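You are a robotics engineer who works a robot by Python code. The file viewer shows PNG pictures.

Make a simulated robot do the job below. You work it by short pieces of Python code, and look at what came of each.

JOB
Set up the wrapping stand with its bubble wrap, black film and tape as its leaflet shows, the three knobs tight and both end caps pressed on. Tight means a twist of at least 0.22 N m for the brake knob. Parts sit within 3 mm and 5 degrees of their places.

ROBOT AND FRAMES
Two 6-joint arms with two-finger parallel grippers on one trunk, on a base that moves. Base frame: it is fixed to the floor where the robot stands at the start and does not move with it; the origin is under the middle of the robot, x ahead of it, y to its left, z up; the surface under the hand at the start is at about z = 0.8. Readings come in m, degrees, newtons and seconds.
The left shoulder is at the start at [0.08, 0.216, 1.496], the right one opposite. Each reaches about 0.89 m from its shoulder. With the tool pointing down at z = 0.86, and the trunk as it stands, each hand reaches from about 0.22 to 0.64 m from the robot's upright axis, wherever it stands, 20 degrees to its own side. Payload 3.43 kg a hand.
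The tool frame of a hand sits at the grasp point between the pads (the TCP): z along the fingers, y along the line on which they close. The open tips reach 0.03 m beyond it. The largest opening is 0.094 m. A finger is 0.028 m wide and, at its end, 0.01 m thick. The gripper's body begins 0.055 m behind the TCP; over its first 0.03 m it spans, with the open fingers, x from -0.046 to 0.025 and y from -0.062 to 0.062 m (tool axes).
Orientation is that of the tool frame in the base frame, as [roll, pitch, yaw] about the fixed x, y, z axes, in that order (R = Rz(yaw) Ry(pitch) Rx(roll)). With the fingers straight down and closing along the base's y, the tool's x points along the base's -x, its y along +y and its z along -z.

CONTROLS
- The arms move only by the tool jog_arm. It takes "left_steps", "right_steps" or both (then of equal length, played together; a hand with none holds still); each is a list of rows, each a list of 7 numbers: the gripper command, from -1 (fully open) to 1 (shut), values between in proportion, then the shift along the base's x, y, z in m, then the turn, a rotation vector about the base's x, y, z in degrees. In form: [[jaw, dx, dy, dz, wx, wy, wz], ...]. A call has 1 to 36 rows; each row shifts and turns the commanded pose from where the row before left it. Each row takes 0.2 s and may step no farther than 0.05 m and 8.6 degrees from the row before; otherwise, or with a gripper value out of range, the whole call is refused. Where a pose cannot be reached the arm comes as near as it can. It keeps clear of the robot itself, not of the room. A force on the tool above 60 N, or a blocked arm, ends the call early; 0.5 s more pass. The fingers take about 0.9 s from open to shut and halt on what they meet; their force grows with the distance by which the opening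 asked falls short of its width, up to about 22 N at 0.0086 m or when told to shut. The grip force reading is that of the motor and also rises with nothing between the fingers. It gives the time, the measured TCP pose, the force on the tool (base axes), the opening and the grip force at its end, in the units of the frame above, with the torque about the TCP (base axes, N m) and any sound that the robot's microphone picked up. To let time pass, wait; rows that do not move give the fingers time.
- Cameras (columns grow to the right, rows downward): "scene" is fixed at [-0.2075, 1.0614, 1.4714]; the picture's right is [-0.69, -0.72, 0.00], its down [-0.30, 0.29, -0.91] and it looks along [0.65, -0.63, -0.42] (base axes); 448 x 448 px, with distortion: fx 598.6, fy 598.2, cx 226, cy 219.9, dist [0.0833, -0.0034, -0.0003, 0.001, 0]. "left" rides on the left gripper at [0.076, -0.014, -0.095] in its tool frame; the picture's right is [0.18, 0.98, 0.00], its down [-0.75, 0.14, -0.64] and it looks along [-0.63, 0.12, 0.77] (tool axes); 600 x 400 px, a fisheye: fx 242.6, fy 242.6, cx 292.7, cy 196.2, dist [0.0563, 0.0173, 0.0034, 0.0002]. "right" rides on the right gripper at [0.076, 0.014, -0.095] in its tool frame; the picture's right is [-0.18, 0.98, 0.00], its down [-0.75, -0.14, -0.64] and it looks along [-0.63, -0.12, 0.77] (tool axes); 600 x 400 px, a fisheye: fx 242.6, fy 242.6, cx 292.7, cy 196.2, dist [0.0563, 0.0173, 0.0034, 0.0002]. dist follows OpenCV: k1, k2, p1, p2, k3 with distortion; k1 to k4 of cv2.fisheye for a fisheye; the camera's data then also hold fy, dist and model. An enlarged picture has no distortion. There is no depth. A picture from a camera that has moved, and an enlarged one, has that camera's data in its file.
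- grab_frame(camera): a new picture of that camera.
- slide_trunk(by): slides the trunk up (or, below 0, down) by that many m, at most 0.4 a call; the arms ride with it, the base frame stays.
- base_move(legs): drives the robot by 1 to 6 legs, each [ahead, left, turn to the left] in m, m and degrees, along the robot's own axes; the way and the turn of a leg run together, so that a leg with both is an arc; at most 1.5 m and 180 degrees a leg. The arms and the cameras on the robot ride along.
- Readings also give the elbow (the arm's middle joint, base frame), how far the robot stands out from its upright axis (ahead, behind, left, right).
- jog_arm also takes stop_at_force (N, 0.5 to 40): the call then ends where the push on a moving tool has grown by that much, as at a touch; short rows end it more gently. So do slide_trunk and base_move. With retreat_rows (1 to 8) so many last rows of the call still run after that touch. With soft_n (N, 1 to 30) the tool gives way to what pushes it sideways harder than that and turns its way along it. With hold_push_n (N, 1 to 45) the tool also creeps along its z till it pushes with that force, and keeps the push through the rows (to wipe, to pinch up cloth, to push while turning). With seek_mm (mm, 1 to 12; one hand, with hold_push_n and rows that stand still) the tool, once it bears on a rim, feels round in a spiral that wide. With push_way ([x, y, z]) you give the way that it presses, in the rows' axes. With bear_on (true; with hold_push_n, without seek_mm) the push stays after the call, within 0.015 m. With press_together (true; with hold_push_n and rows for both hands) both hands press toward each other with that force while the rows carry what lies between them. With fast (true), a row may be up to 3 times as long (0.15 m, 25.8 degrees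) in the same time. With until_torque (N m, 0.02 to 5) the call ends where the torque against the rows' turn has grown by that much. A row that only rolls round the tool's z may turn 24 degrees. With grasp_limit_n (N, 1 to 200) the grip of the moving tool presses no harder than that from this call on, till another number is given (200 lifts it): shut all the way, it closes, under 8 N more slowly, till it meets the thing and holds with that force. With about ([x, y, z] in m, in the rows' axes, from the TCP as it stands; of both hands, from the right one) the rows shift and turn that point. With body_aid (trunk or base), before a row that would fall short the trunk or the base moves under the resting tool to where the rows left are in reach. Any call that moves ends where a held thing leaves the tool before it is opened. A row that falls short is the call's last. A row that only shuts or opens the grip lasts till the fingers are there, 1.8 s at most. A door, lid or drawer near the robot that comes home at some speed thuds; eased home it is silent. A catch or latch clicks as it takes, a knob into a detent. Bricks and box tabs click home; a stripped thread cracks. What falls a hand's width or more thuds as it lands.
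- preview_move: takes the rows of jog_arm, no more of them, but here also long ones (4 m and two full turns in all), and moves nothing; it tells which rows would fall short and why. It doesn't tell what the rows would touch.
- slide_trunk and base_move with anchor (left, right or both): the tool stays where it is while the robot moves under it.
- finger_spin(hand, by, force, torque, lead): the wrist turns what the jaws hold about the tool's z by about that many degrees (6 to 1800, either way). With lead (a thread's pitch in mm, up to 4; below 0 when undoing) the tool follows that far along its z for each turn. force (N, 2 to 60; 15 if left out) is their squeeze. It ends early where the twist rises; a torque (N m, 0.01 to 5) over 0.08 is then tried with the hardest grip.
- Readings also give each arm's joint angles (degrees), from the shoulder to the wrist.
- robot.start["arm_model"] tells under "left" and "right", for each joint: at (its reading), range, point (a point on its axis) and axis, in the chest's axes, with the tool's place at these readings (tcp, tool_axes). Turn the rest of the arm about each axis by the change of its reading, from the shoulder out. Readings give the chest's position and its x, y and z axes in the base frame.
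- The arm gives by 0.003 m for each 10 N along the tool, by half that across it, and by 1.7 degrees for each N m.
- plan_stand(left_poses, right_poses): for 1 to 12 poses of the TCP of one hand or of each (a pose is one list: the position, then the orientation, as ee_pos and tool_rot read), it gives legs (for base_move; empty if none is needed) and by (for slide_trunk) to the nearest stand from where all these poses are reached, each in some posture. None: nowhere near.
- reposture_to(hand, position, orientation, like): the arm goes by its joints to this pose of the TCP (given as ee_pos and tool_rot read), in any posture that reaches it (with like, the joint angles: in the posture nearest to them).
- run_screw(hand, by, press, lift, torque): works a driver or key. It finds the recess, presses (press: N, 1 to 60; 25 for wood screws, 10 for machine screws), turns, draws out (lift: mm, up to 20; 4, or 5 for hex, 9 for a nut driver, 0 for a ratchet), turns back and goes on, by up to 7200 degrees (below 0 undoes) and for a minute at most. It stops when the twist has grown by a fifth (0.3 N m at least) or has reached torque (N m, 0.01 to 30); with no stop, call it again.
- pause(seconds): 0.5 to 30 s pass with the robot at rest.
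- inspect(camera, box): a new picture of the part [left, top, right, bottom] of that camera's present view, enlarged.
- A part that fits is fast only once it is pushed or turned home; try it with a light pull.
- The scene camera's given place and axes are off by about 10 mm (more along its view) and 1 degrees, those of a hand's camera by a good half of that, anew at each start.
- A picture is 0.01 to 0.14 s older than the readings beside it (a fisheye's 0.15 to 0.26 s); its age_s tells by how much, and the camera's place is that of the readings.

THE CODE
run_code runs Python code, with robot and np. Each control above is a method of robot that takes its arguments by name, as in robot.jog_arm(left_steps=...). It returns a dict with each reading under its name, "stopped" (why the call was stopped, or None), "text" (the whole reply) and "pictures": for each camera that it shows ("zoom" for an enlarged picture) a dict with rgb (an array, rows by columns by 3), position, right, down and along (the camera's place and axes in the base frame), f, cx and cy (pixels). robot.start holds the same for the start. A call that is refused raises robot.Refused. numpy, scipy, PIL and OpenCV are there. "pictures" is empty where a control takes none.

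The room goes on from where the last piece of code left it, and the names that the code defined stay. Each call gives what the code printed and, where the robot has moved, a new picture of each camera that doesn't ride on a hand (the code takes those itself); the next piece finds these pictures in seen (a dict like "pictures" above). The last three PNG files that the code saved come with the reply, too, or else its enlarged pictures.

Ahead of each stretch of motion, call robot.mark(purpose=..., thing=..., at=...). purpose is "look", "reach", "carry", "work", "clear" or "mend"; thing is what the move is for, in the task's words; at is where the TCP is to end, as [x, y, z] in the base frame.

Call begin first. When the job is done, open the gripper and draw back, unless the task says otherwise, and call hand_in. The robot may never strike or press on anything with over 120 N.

Request:
begin()

```text
The code runs in /workdir/runs/start0.
time_s: 0.0
left_ee_pos: [0.2658, 0.2854, 1.0224]
left_tool_rot: [-180.0, -0.1, -179.9]
left_ft_force: [0.0, -0.4, 1.0]
left_ft_torque: [0.03, 0.01, -0.05]
left_grip_width: 0.094
left_finger_force: 0.0
left_joint angles: [20.7, -23.7, 0.0, 134.6, 0.0, -110.9, -20.7]
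left_elbow: [-0.0248, 0.1758, 1.1483]
right_ee_pos: [0.4613, 0.0024, 1.0538]
right_tool_rot: [180.0, 0.0, 180.0]
right_ft_force: [-0.1, 0.5, 0.0]
right_ft_torque: [-0.03, -0.02, -0.01]
right_grip_width: 0.0942
right_finger_force: 0.0
right_joint angles: [-29.8, 16.0, 0.0, 99.2, 0.0, -115.2, 29.8]
right_elbow: [0.1983, -0.1518, 1.1555]
trunk travel left (down, up): [-0.827, 0.013]
robot x, y, heading: [0.0018, -0.0041, 0.0]
stands out: [0.514, 0.332, 0.348, 0.311]
chest position: [0.0002, 0.0002, 1.4961]
chest axes: [[1.0, 0.0, -0.0001], [0.0, 1.0, 0.0], [0.0001, 0.0, 1.0]]
at 0 s; pictures: scene
```

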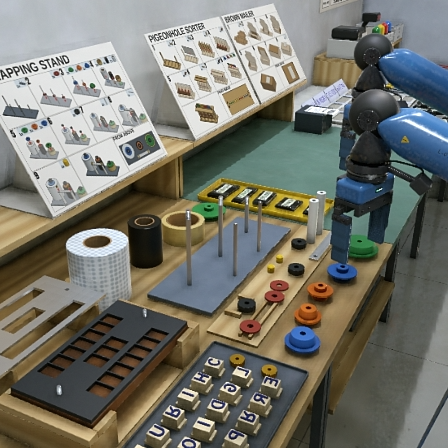

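```python
from PIL import Image
import os
print(robot.start.keys())
print(robot.start['arm_model'])
def save(pic,name):
    Image.fromarray(pic['rgb']).save(name)
r=robot.inspect(camera='scene',box=[0,35,170,225])
print(r['text'])
z=r['pictures']['zoom']; print({k:v for k,v in z.items() if k!='rgb'}, z['rgb'].shape)
save(z,'leaf.png')
L=robot.grab_frame(camera='left')['pictures']['left'];save(L,'L.png')
R=robot.grab_frame(camera='right')['pictures']['right'];save(R,'R.png')
print({k:v for k,v in L.items() if k!='rgb'})
```

```text
dict_keys(['stopped', 'text', 'time_s', 'left_ee_pos', 'left_tool_rot', 'left_ft_force', 'left_ft_torque', 'left_grip_width', 'left_finger_force', 'left_joint angles', 'left_elbow', 'right_ee_pos', 'right_tool_rot', 'right_ft_force', 'right_ft_torque', 'right_grip_width', 'right_finger_force', 'right_joint angles', 'right_elbow', 'trunk travel left (down, up)', 'robot x, y, heading', 'stands out', 'chest position', 'chest axes', 'pictures', 'arm_model'])
{'left': {'at': [20.75, -23.72, 0.0, 134.64, 0.0, -110.91, -20.74], 'range': [[-107.0, 107.0], [-66.0, 124.0], [0.0, 0.0], [2.0, 147.0], [-164.0, 164.0], [-115.0, 115.0], [-172.0, 172.0]], 'point': [[0.0798, 0.2156, 0.1021], [0.0798, 0.2156, 0.0002], [0.0389, 0.2001, -0.0993], [-0.0248, 0.1759, -0.3465], [0.0763, 0.2142, -0.3448], [0.2649, 0.2857, -0.2676], [0.265, 0.2857, -0.3376]], 'axis': [[-0.0001, 0.0, 1.0], [0.3542, -0.9352, 0.0], [0.0, 0.0, 0.0], [0.3542, -0.9352, 0.0], [-0.8734, -0.3309, -0.3573], [0.3542, -0.9352, 0.0], [-0.0004, -0.0001, 1.0]], 'slides': [False, False, False, False, False, False, False], 'tcp': [0.265, 0.2857, -0.4726], 'tool_axes': [[-1.0, -0.0001, -0.0004], [-0.0001, 1.0, 0.0001], [0.0004, 0.0001, -1.0]]}, 'right': {'at': [-29.79, 16.01, 0.0, 99.19, 0.0, -115.17, 29.79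], 'range': [[-107.0, 107.0], [-66.0, 124.0], [0.0, 0.0], [2.0, 147.0], [-164.0, 164.0], [-115.0, 115.0], [-172.0, 172.0]], 'point': [[0.0798, -0.2157, 0.1021], [0.0798, -0.2157, 0.0002], [0.1058, -0.2008, -0.1043], [0.1975, -0.1483, -0.3379], [0.291, -0.0948, -0.3281], [0.4605, 0.0022, -0.2361], [0.4606, 0.0023, -0.3061]], 'axis': [[0.0001, 0.0, -1.0], [0.4968, -0.8679, 0.0], [0.0, 0.0, 0.0], [0.4968, -0.8679, 0.0], [0.7852, 0.4495, 0.426], [0.4968, -0.8679, 0.0001], [0.0008, 0.0004, -1.0]], 'slides': [False, False, False, False, False, False, False], 'tcp': [0.4607, 0.0023, -0.4411], 'tool_axes': [[-1.0, -0.0001, -0.0008], [-0.0001, 1.0, 0.0004], [0.0008, 0.0004, -1.0]]}}
2.38 times; it has an f, cx and cy of its own
{'position': array([-0.2075,  1.0614,  1.4714]), 'right': array([-0.6941, -0.7199,  0.    ]), 'down': array([-0.3009,  0.2901, -0.9084]), 'along': array([ 0.654 , -0.6305, -0.418 ]), 'f': 1422.2, 'cx': 538.3, 'cy': 435.8, 'age_s': 0.038} (448, 448, 3)
{'position': array([0.1909, 0.2724, 1.117 ]), 'right': array([-0.1844,  0.9829, -0.0012]), 'down': array([0.7528, 0.1421, 0.6427]), 'along': array([ 0.6318,  0.1177, -0.7661]), 'f': 242.6, 'cx': 292.7, 'cy': 196.2, 'fy': 242.6, 'dist': array([0.0563, 0.0173, 0.0034, 0.0002]), 'model': 'fisheye', 'age_s': 0.169}
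at 0 s; pictures: leaf.png, L.png, R.png
```

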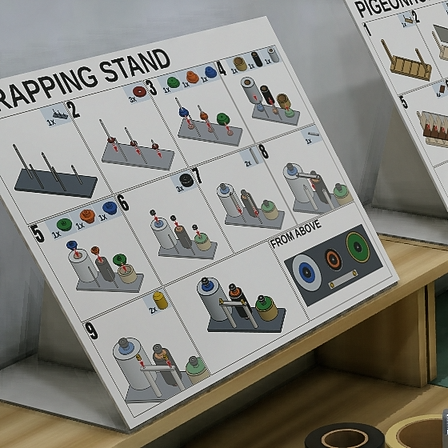

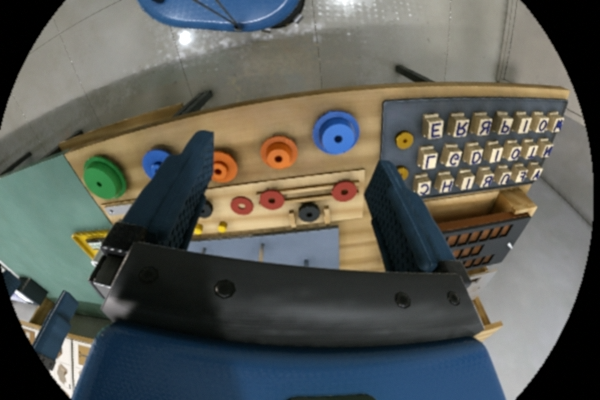

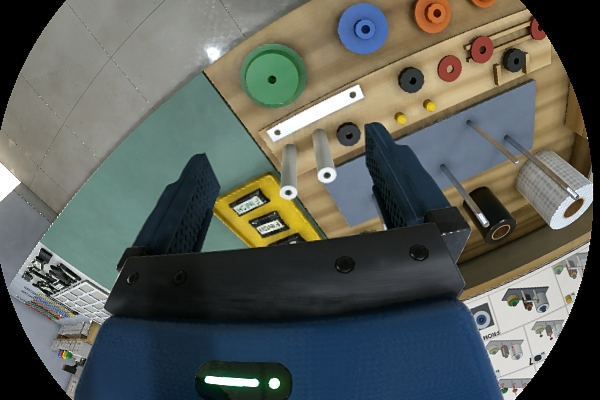

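```python
def zoom(cam,box,name=None,scale=2):
    r=robot.inspect(camera=cam,box=box)
    z=r['pictures']['zoom']
    if name:
        im=Image.fromarray(z['rgb']); im=im.resize((int(im.width*scale),int(im.height*scale)),Image.LANCZOS); im.save(name)
    return z
zoom('scene',[0,62,68,130],'a.png')
zoom('scene',[55,45,125,115],'b.png')
zoom('scene',[10,108,80,178],'c.png')
```

```text
at 0 s; pictures: a.png, b.png, c.png
```

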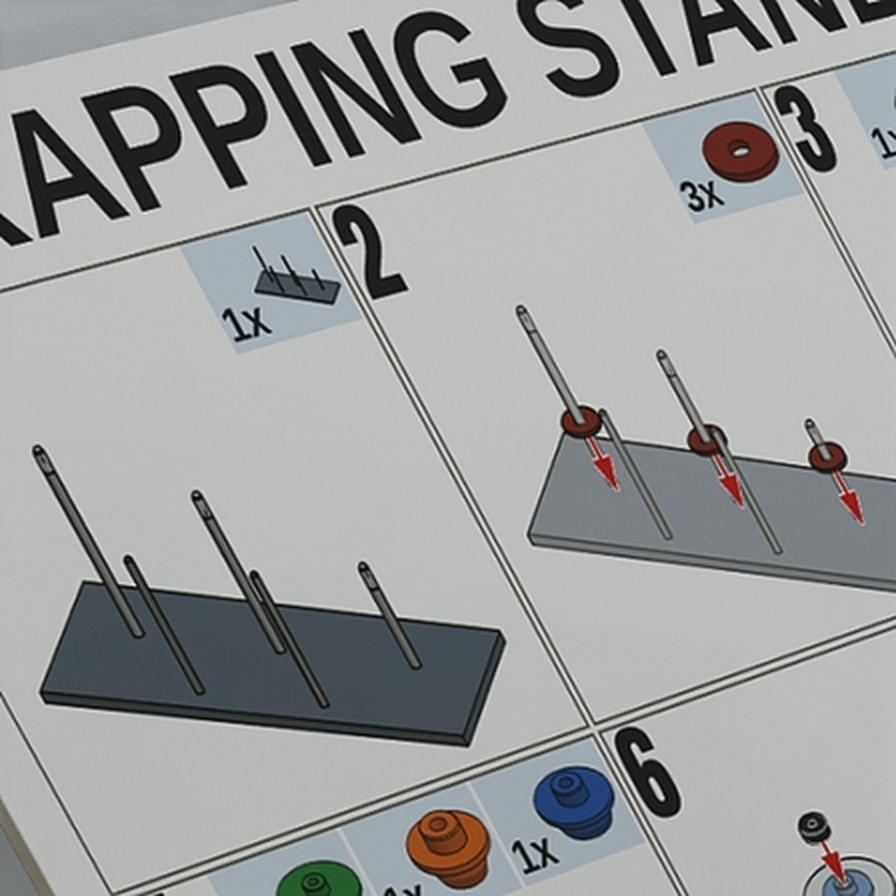

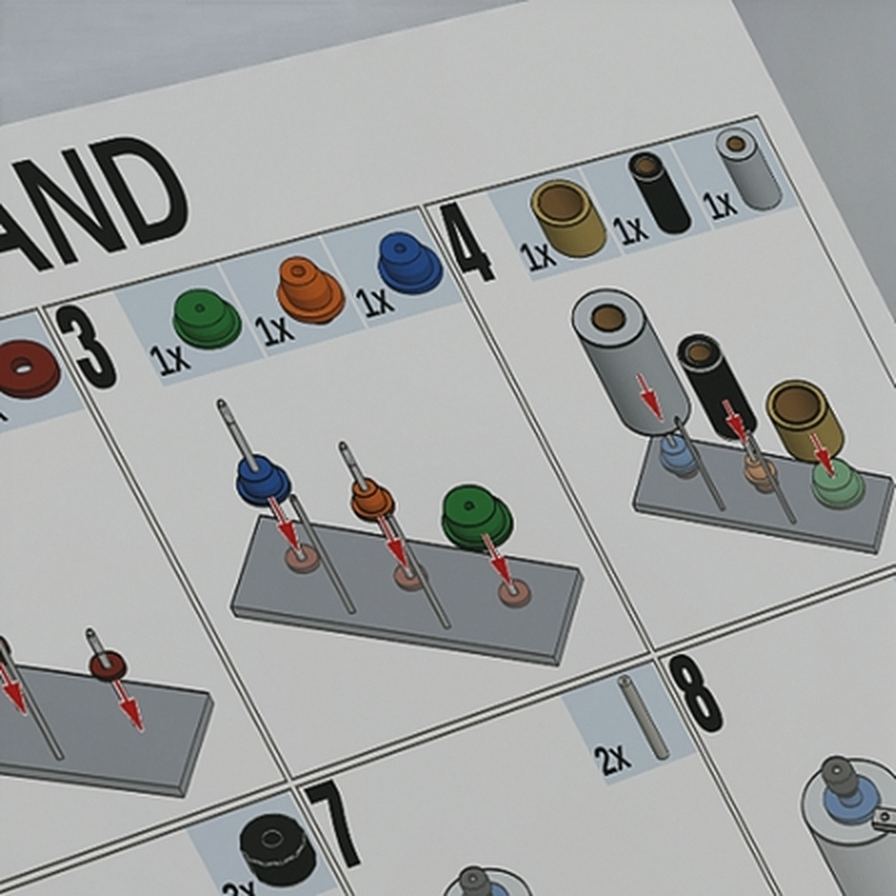

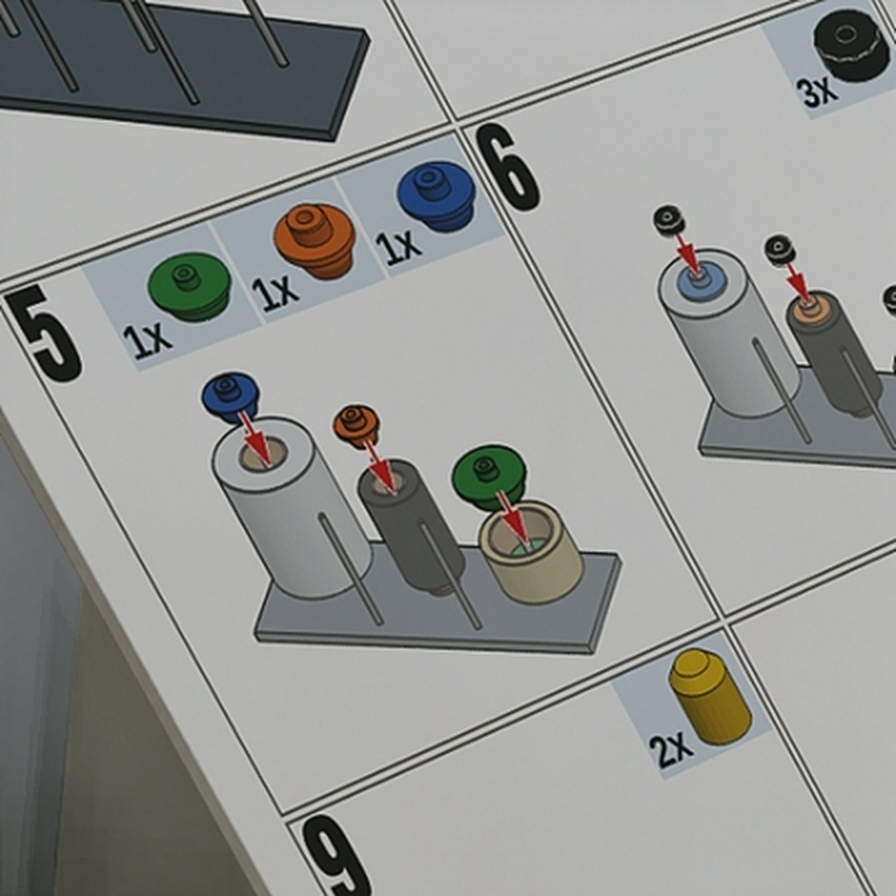

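```python
zoom('scene',[72,88,142,158],'a.png')
zoom('scene',[28,145,98,215],'b.png')
zoom('scene',[80,118,160,198],'c.png')
```

```text
at 0 s; pictures: a.png, b.png, c.png
```

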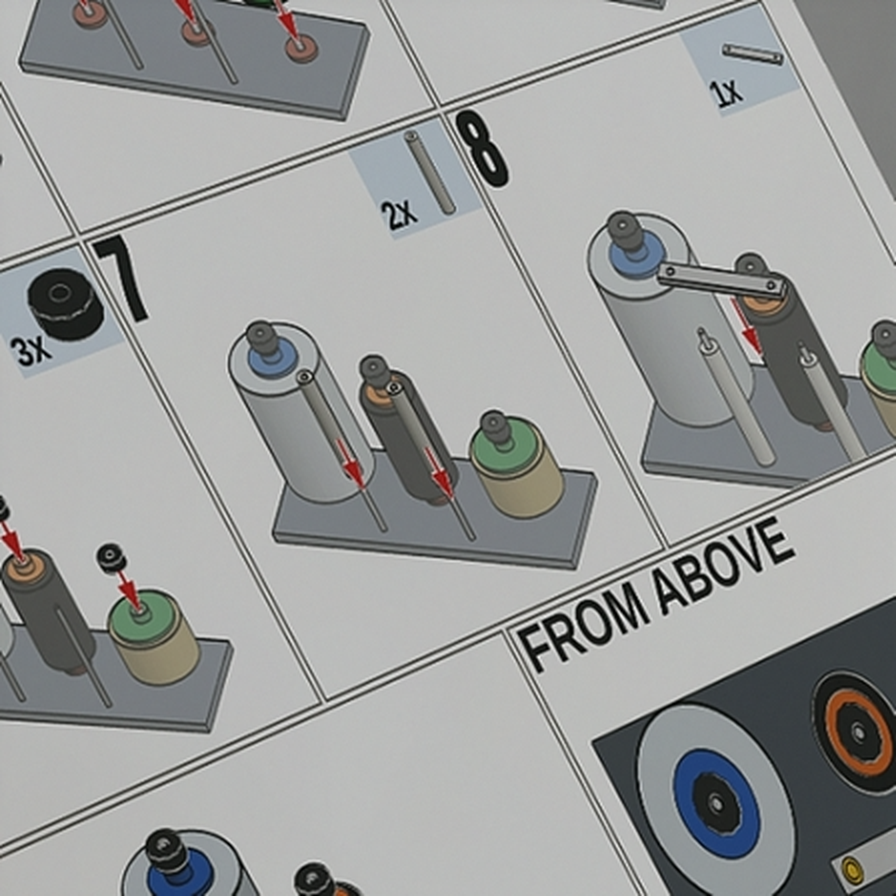

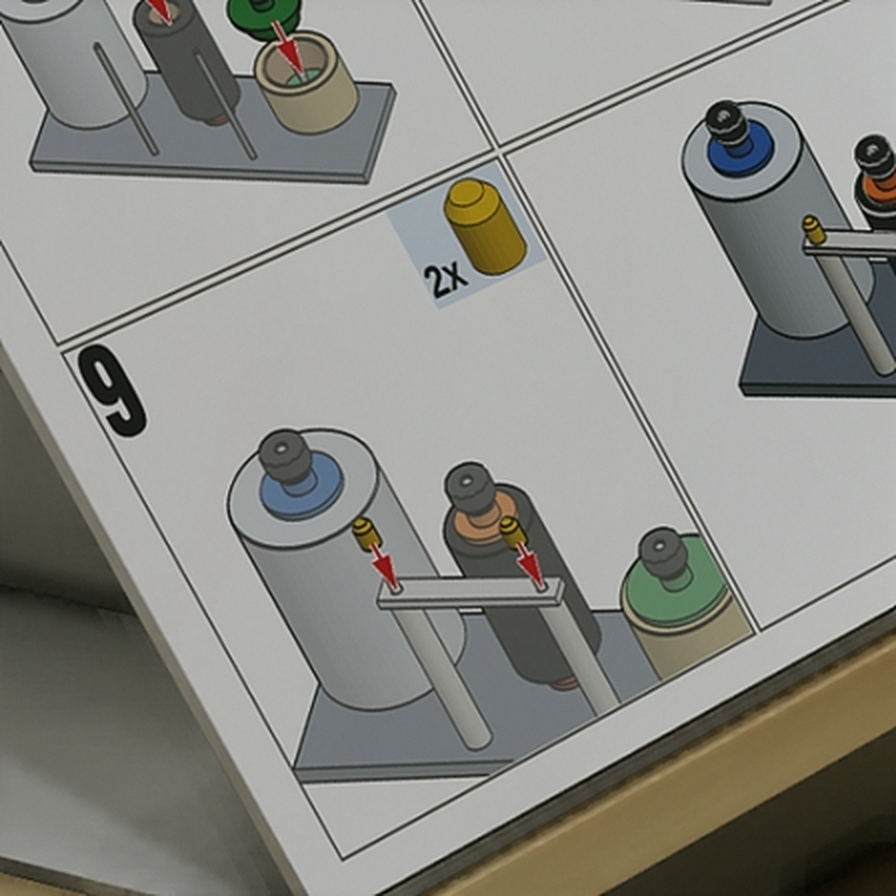

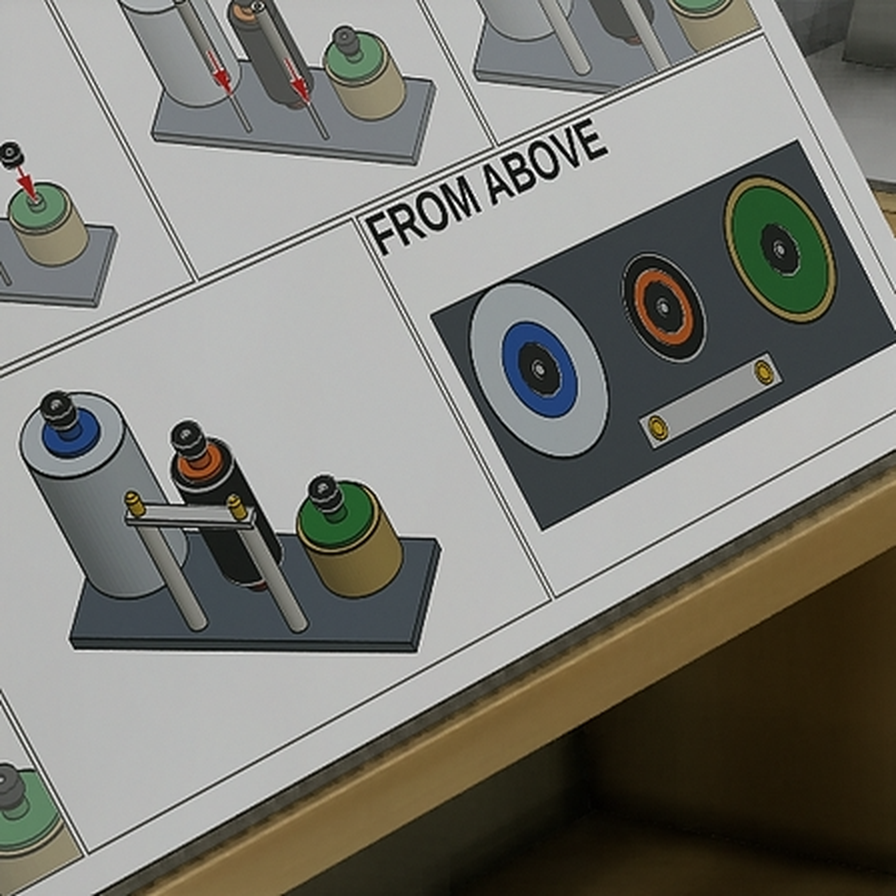

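```python
zoom('scene',[50,180,240,370],'a.png')
zoom('scene',[200,260,330,390],'b.png')
zoom('scene',[260,180,390,310],'c.png')
```

```text
at 0 s; pictures: a.png, b.png, c.png
```

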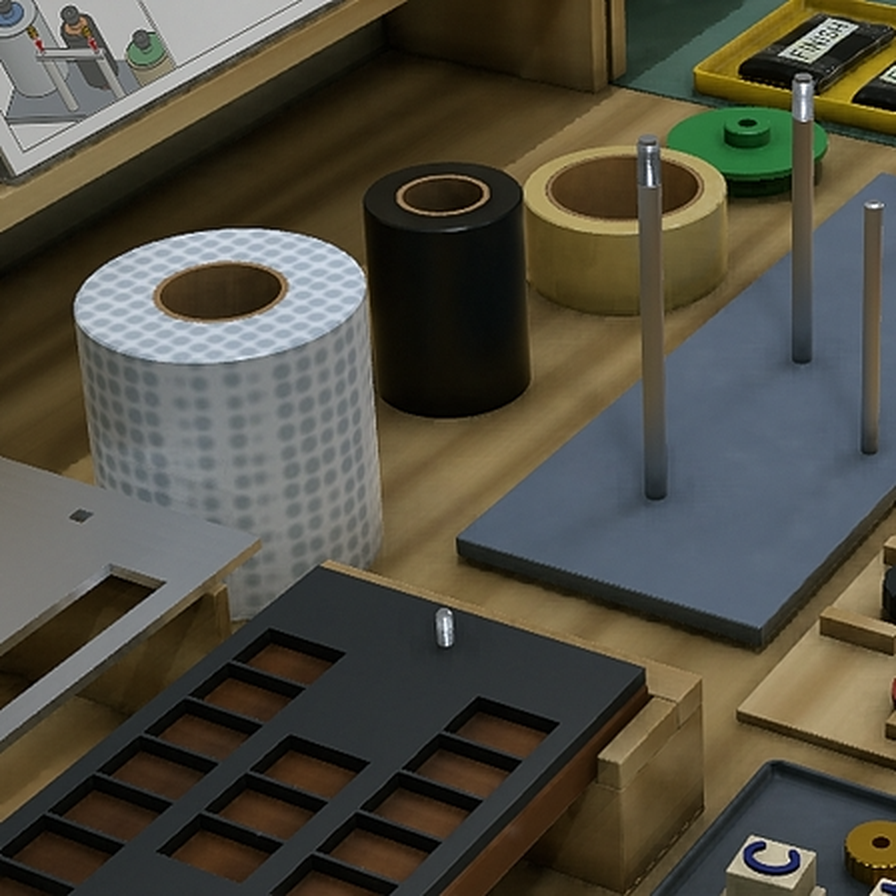

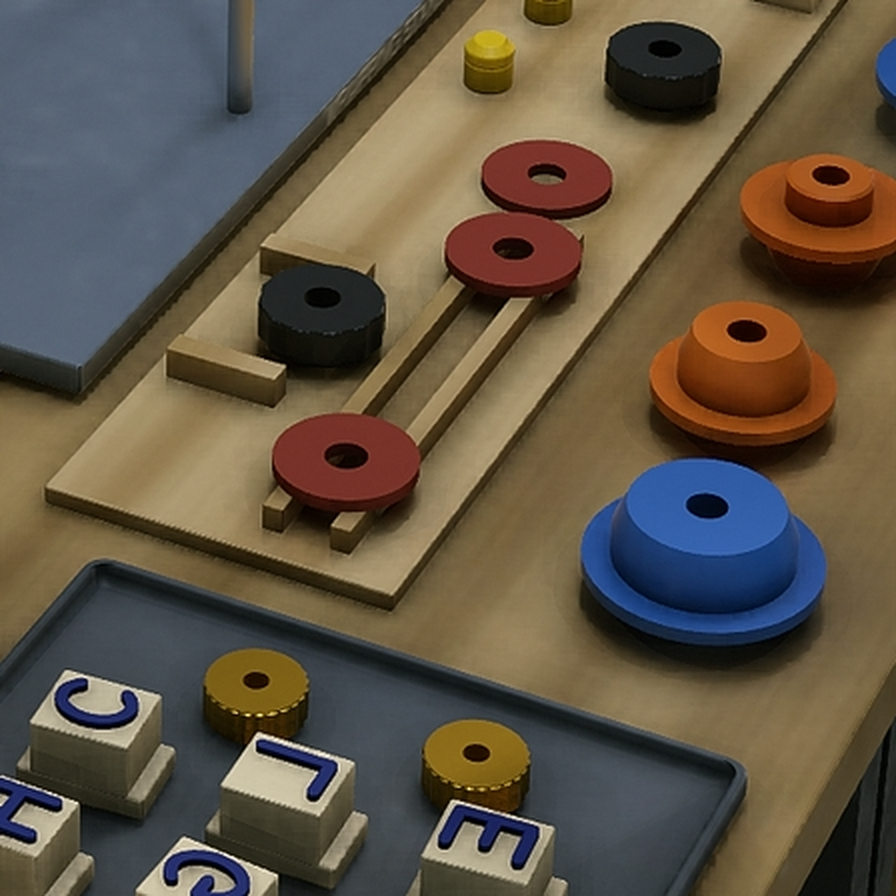

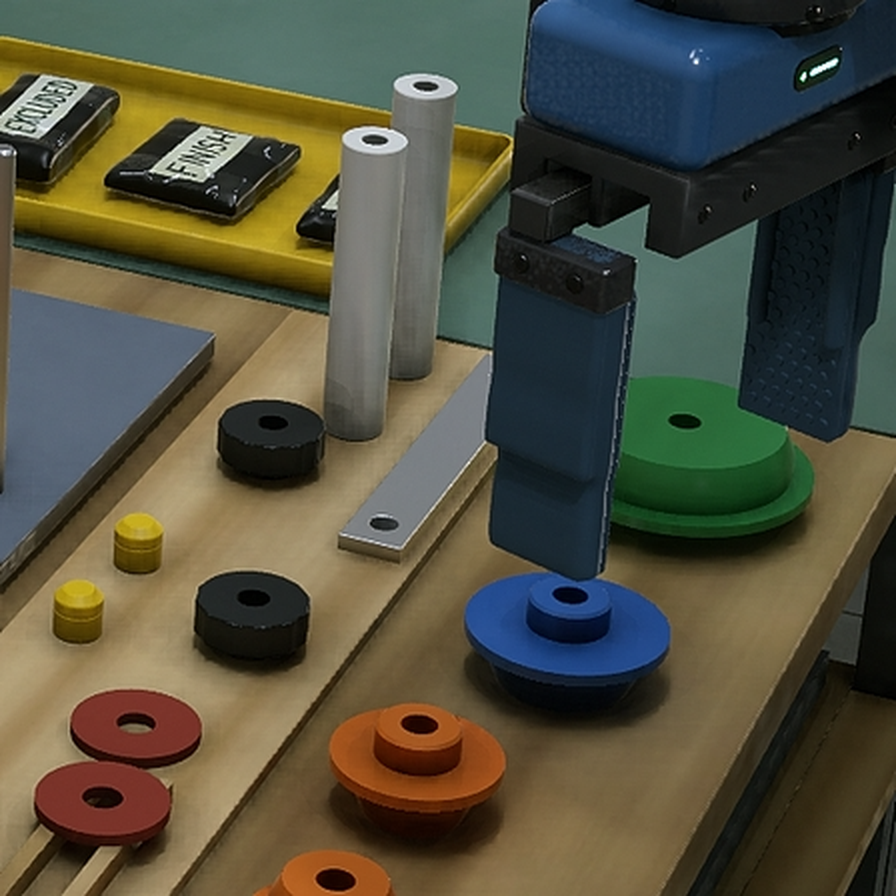

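```python
zoom('scene',[140,180,300,340],'a.png')
zoom('right',[230,0,480,250],'b.png')
zoom('right',[380,0,600,250],'c.png')
```

```text
at 0 s; pictures: a.png, b.png, c.png
```

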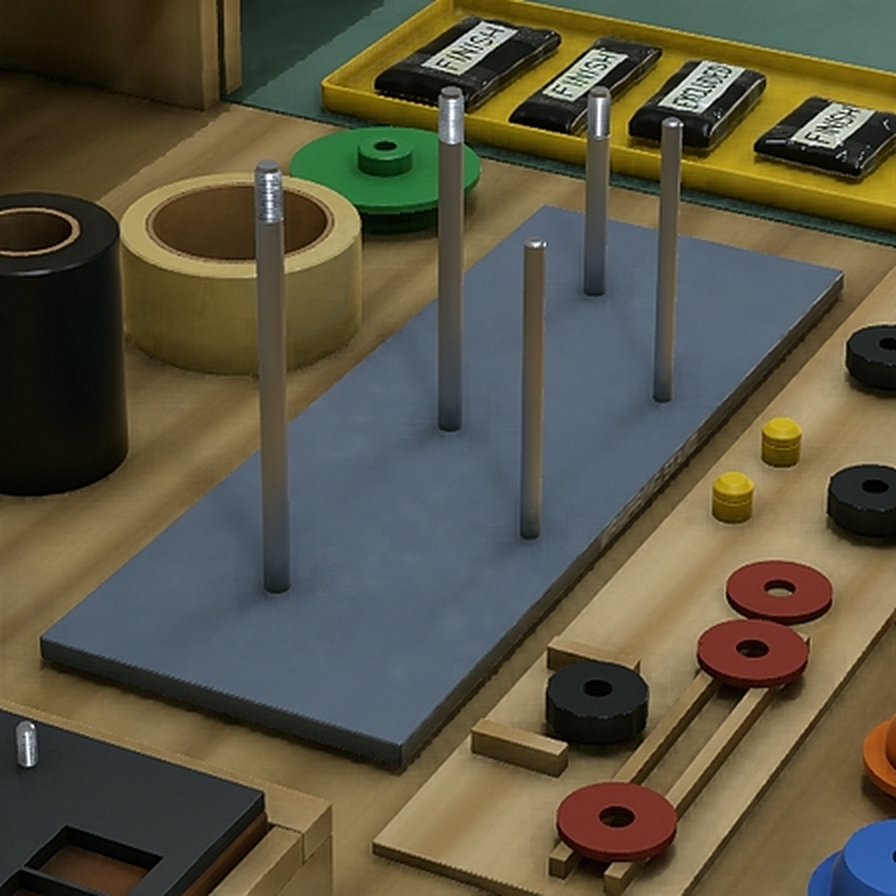

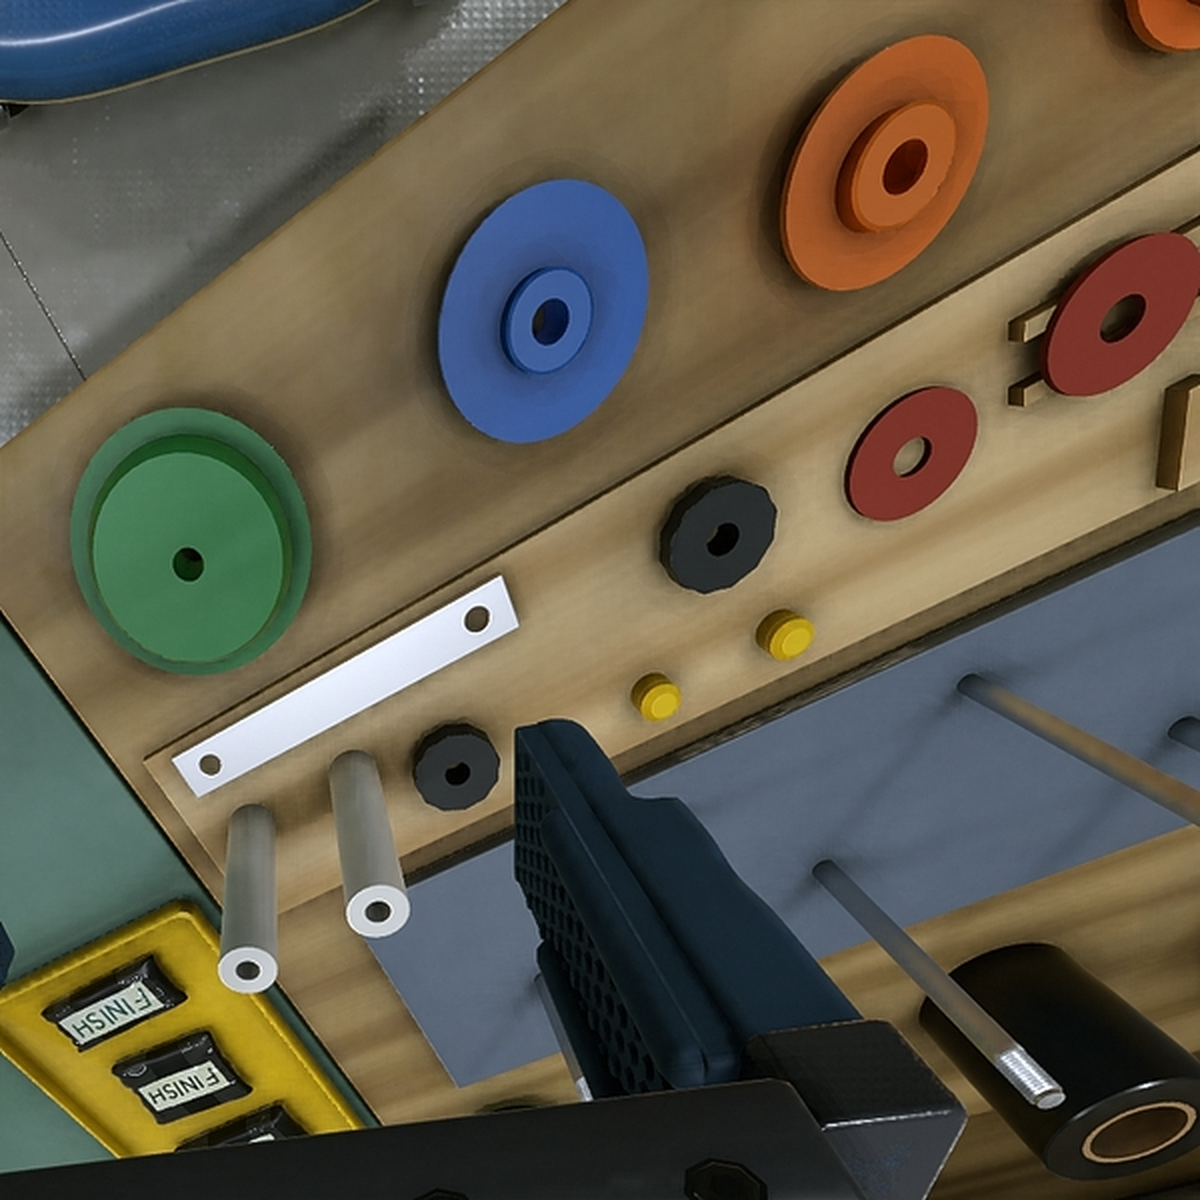

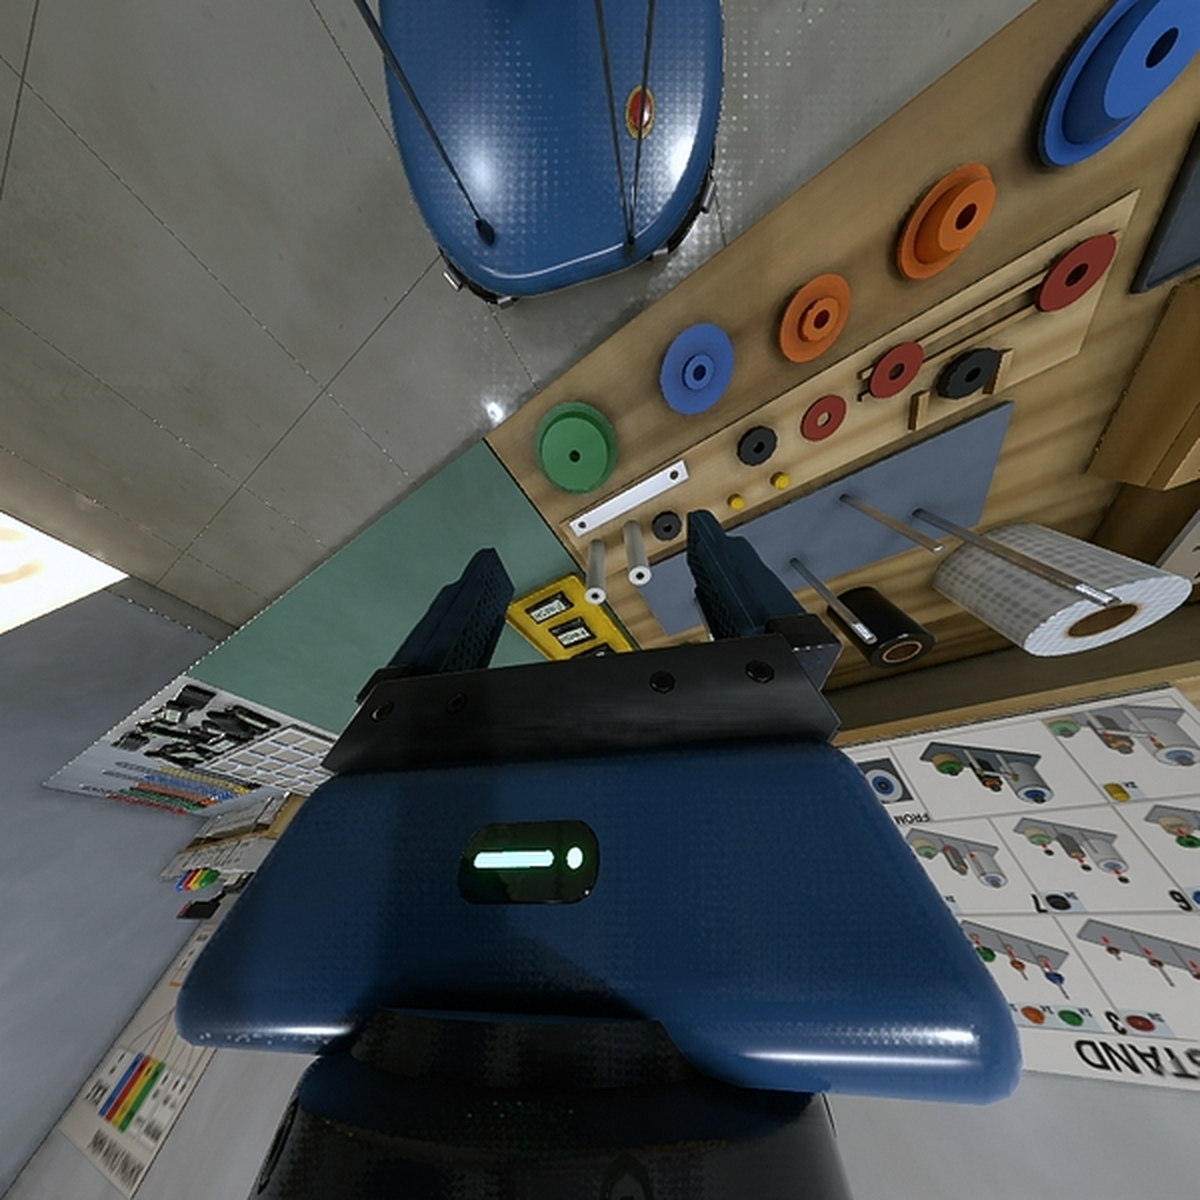

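```python
import cv2, json, pickle
from scipy.spatial.transform import Rotation as Rot
from scipy.optimize import least_squares
np.set_printoptions(precision=4,suppress=True,linewidth=160)
def camR(p): 
    M=np.stack([p['right'],p['down'],p['along']],1); U,_,Vt=np.linalg.svd(M); return U@Vt
def ray_cam(p,uv):
    uv=np.atleast_2d(np.array(uv,float))
    K=np.array([[p['f'],0,p['cx']],[0,p.get('fy',p['f']),p['cy']],[0,0,1]])
    if p.get('model')=='fisheye':
        xy=(uv-[p['cx'],p['cy']])/p['f']; td=np.linalg.norm(xy,axis=1); k=p['dist']; t=td.copy()
        for i in range(20): t=td/(1+k[0]*t**2+k[1]*t**4+k[2]*t**6+k[3]*t**8)
        d=np.c_[xy/np.maximum(td,1e-9)[:,None]*np.sin(t)[:,None],np.cos(t)]
    elif 'dist' in p:
        xy=cv2.undistortPoints(uv[:,None,:],K,np.array(p['dist']))[:,0]; d=np.c_[xy,np.ones(len(xy))]
    else:
        d=np.c_[(uv-[p['cx'],p['cy']])/p['f'],np.ones(len(uv))]
    return d/np.linalg.norm(d,axis=1)[:,None]
def onz0(p,uv,z):
    d=ray_cam(p,uv)@camR(p).T; o=p['position']; return o+d*((z-o[2])/d[:,2])[:,None]
def tri0(obs):
    A=np.zeros((3,3));b=np.zeros(3)
    for p,uv in obs:
        d=(ray_cam(p,uv)@camR(p).T)[0]; M=np.eye(3)-np.outer(d,d); A+=M; b+=M@p['position']
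    X=np.linalg.solve(A,b); e=[]
    for p,uv in obs:
        d=(ray_cam(p,uv)@camR(p).T)[0]; e.append(np.linalg.norm(np.cross(X-p['position'],d)))
    return X,np.array(e)
Sa=zoom('scene',[140,180,300,340]); Sb=zoom('scene',[200,260,330,390]); Sc=zoom('scene',[260,180,390,310]); Sd=zoom('scene',[50,180,240,370])
Rb=zoom('right',[230,0,480,250]); 
print({k:v for k,v in Rb.items() if k!='rgb'},Rb['rgb'].shape)
h=lambda u,v:((u+.5)/2-.5,(v+.5)/2-.5)
for n,o in dict(gl=[(Sc,h(684,421)),(Rb,h(187,564))],bu=[(Sc,h(569,595)),(Rb,h(552,321))],ou=[(Sc,h(418,724)),(Rb,h(905,166))],
  w3=[(Sc,h(135,722)),(Rb,h(912,457))],w2=[(Sc,h(102,796)),(Rb,h(1122,318))],k2=[(Sc,h(253,597)),(Rb,h(723,538))],k3=[(Sc,h(272,422)),(Rb,h(456,773))],
  r1=[(Sc,h(375,139)),(Rb,h(378,911))],r2=[(Sc,h(426,86)),(Rb,h(247,970))],bar=[(Sc,h(383,522)),(Rb,h(476,618))],sp2=[(Sa,h(451,91)),(Rb,h(1049,1100))]).items():
    print(n,*tri0(o))
print(onz0(Sa,[h(41,641),h(402,746),h(844,270),h(547,205),h(277,587),h(450,427),h(595,291),h(530,535),h(663,398)],0.812))
zoom('left',[200,80,400,280],'a.png')
zoom('left',[70,120,250,280],'b.png')
```

```text
{'position': array([0.3855, 0.0171, 1.1478]), 'right': array([ 0.1843,  0.9828, -0.0006]), 'down': array([ 0.7542, -0.1411,  0.6413]), 'along': array([ 0.6302, -0.1188, -0.7673]), 'f': 406.2, 'cx': 130.7, 'cy': 490.7, 'age_s': 0.229} (600, 600, 3)
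gl [ 0.4559 -0.0148  0.8519] [0.0108 0.0108]
bu [0.4149 0.1039 0.8472] [0.0115 0.0115]
ou [0.4003 0.1964 0.8445] [0.0124 0.0124]
w3 [0.4773 0.2332 0.8244] [0.0132 0.0132]
w2 [0.4486 0.2803 0.8316] [0.0133 0.0133]
k2 [0.4873 0.1674 0.8382] [0.0131 0.0131]
k3 [0.5585 0.0731 0.8393] [0.0133 0.0133]
r1 [0.5573 0.0301 0.9295] [0.0129 0.0129]
r2 [ 0.5736 -0.0182  0.9303] [0.0128 0.0128]
bar [0.5008 0.0845 0.8296] [0.0129 0.0129]
sp2 [0.6486 0.2447 0.9704] [0.0128 0.0128]
[[ 0.6719  0.4402  0.812 ]
 [ 0.5281  0.3912  0.812 ]
 [ 0.6736 -0.0176  0.812 ]
 [ 0.8185  0.0292  0.812 ]
 [ 0.6406  0.352   0.812 ]
 [ 0.6884  0.2161  0.812 ]
 [ 0.7371  0.0799  0.812 ]
 [ 0.6018  0.255   0.812 ]
 [ 0.6448  0.1335  0.812 ]]
at 0 s; pictures: a.png, b.png
```

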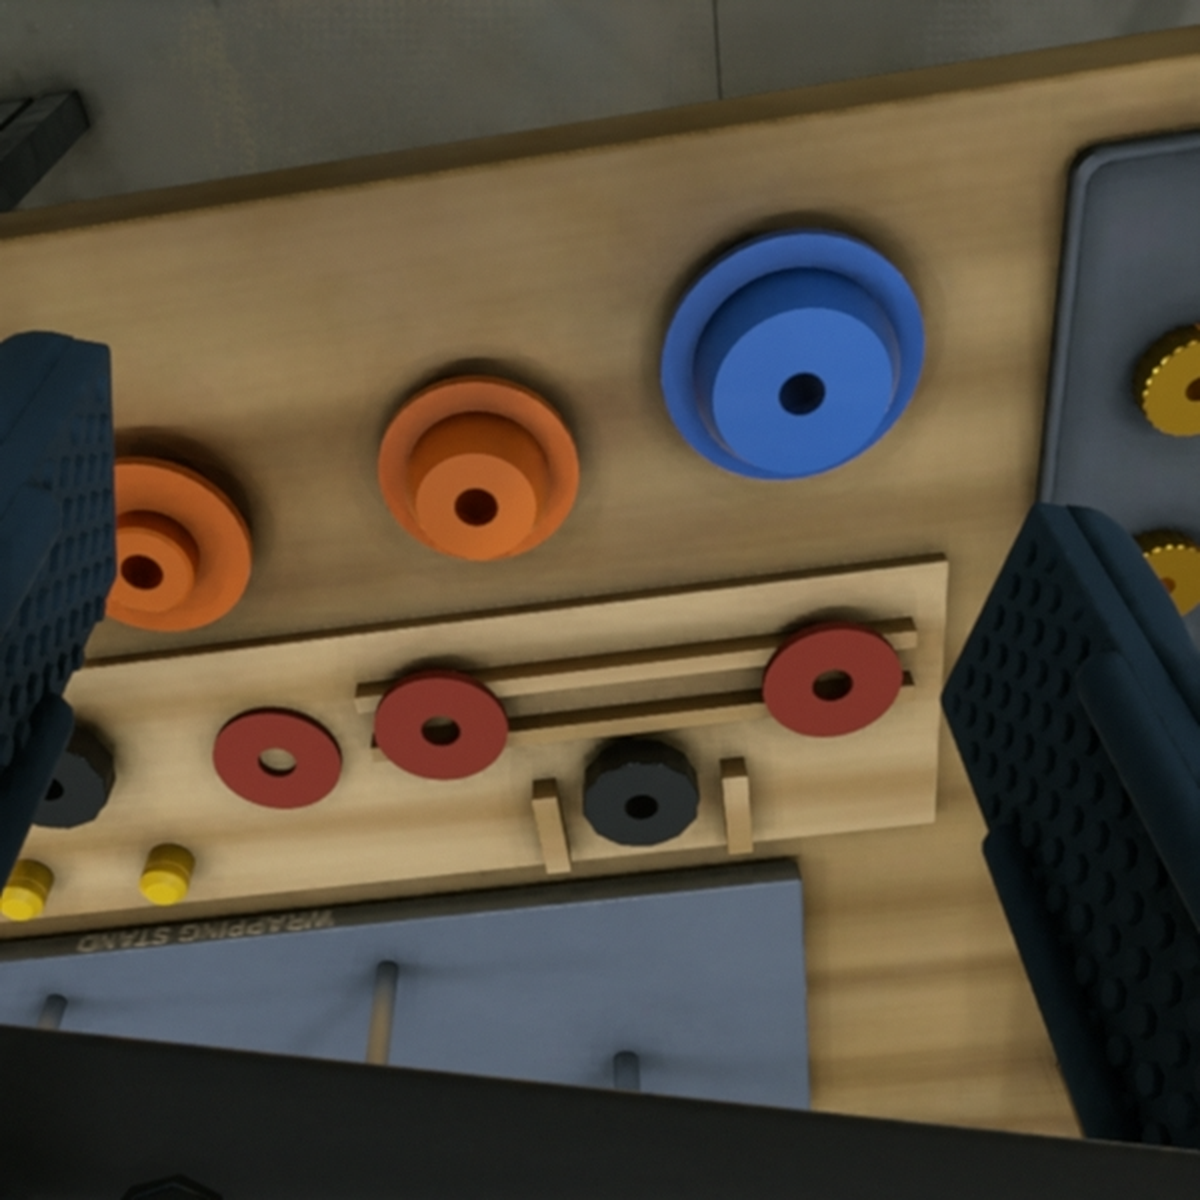

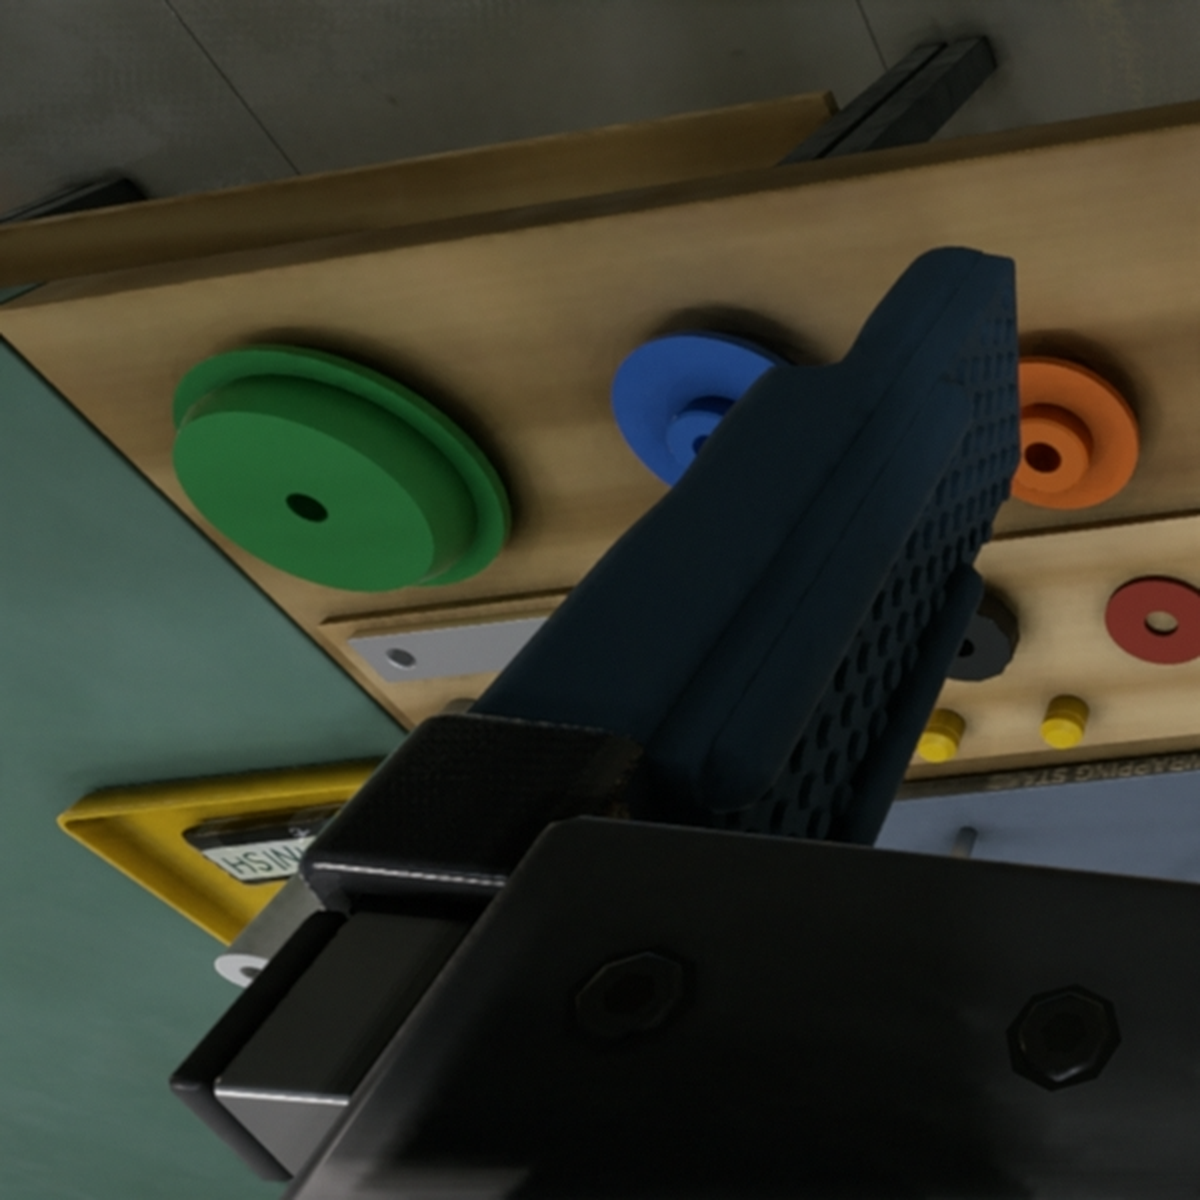

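```python
from scipy.ndimage import map_coordinates, gaussian_filter
CAL={c:np.zeros(6) for c in ('scene','left','right')}
RAW={'scene':robot.start['pictures']['scene'],'left':L,'right':R}
print({k:v for k,v in RAW['scene'].items() if k!='rgb'})
def pose(p,cal=None):
    c=(cal or CAL)[p['cam']]
    if 'Rn' not in p: p['Rn']=camR(p)
    return p['Rn']@Rot.from_rotvec(c[3:]).as_matrix(), p['position']+p['Rn']@c[:3]
def proj(p,X,cal=None):
    Rm,o=pose(p,cal); c=(np.atleast_2d(X)-o)@Rm
    if p.get('model')=='fisheye':
        r=np.hypot(c[:,0],c[:,1]); t=np.arctan2(r,c[:,2]); k=p['dist']; td=t*(1+k[0]*t**2+k[1]*t**4+k[2]*t**6+k[3]*t**8)
        xy=c[:,:2]/np.maximum(r,1e-9)[:,None]*td[:,None]
    else:
        xy=c[:,:2]/c[:,2:]
        if 'dist' in p:
            k=p['dist']; r2=(xy**2).sum(1); xy=xy*(1+k[0]*r2+k[1]*r2**2)[:,None]
    return xy*p['f']+[p['cx'],p['cy']]
def rays(p,uv):
    Rm,o=pose(p); return o,ray_cam(p,uv)@Rm.T
def onz(p,uv,z):
    o,d=rays(p,uv); return o+d*((z-o[2])/d[:,2])[:,None]
def zoom(cam,box,name=None,scale=2):
    z=robot.inspect(camera=cam,box=[int(round(b)) for b in box])['pictures']['zoom']; z['cam']=cam
    if name: show(z,name,scale)
    return z
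def show(z,name,scale=2):
    im=Image.fromarray(z['rgb']); im.resize((int(im.width*scale),int(im.height*scale)),Image.LANCZOS).save(name)
def grab(cam):
    p=robot.grab_frame(camera=cam)['pictures'][cam]; p['cam']=cam; RAW[cam]=p; return p
for c in RAW: RAW[c]['cam']=c
for p in (Sa,Sb,Sc,Sd): p['cam']='scene'
Rb['cam']='right'
La=zoom('left',[200,80,400,280]); Lb=zoom('left',[70,120,250,280])
Se=zoom('scene',[320,170,410,270],'a.png')
Rc=zoom('right',[400,0,560,130],'b.png')
Rd=zoom('right',[420,100,590,250],'c.png')
for p in (Rc,Rd): print({k:v for k,v in p.items() if k!='rgb'})
```

```text
{'position': array([-0.2075,  1.0614,  1.4714]), 'right': array([-0.6941, -0.7199,  0.    ]), 'down': array([-0.3009,  0.2901, -0.9084]), 'along': array([ 0.654 , -0.6305, -0.418 ]), 'f': 598.6, 'cx': 226.0, 'cy': 219.9, 'fy': 598.2, 'dist': array([ 0.0833, -0.0034, -0.0003,  0.001 ,  0.    ]), 'model': 'radial', 'age_s': 0.038}
{'position': array([0.3855, 0.0171, 1.1478]), 'right': array([ 0.1843,  0.9828, -0.0006]), 'down': array([ 0.7542, -0.1411,  0.6413]), 'along': array([ 0.6302, -0.1188, -0.7673]), 'f': 324.3, 'cx': -95.7, 'cy': 695.4, 'age_s': 0.229, 'cam': 'right'}
{'position': array([0.3855, 0.0171, 1.1478]), 'right': array([ 0.1843,  0.9828, -0.0006]), 'down': array([ 0.7542, -0.1411,  0.6413]), 'along': array([ 0.6302, -0.1188, -0.7673]), 'f': 139.9, 'cx': 299.8, 'cy': 299.8, 'age_s': 0.229, 'cam': 'right'}
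at 0 s; pictures: a.png, b.png, c.png
```

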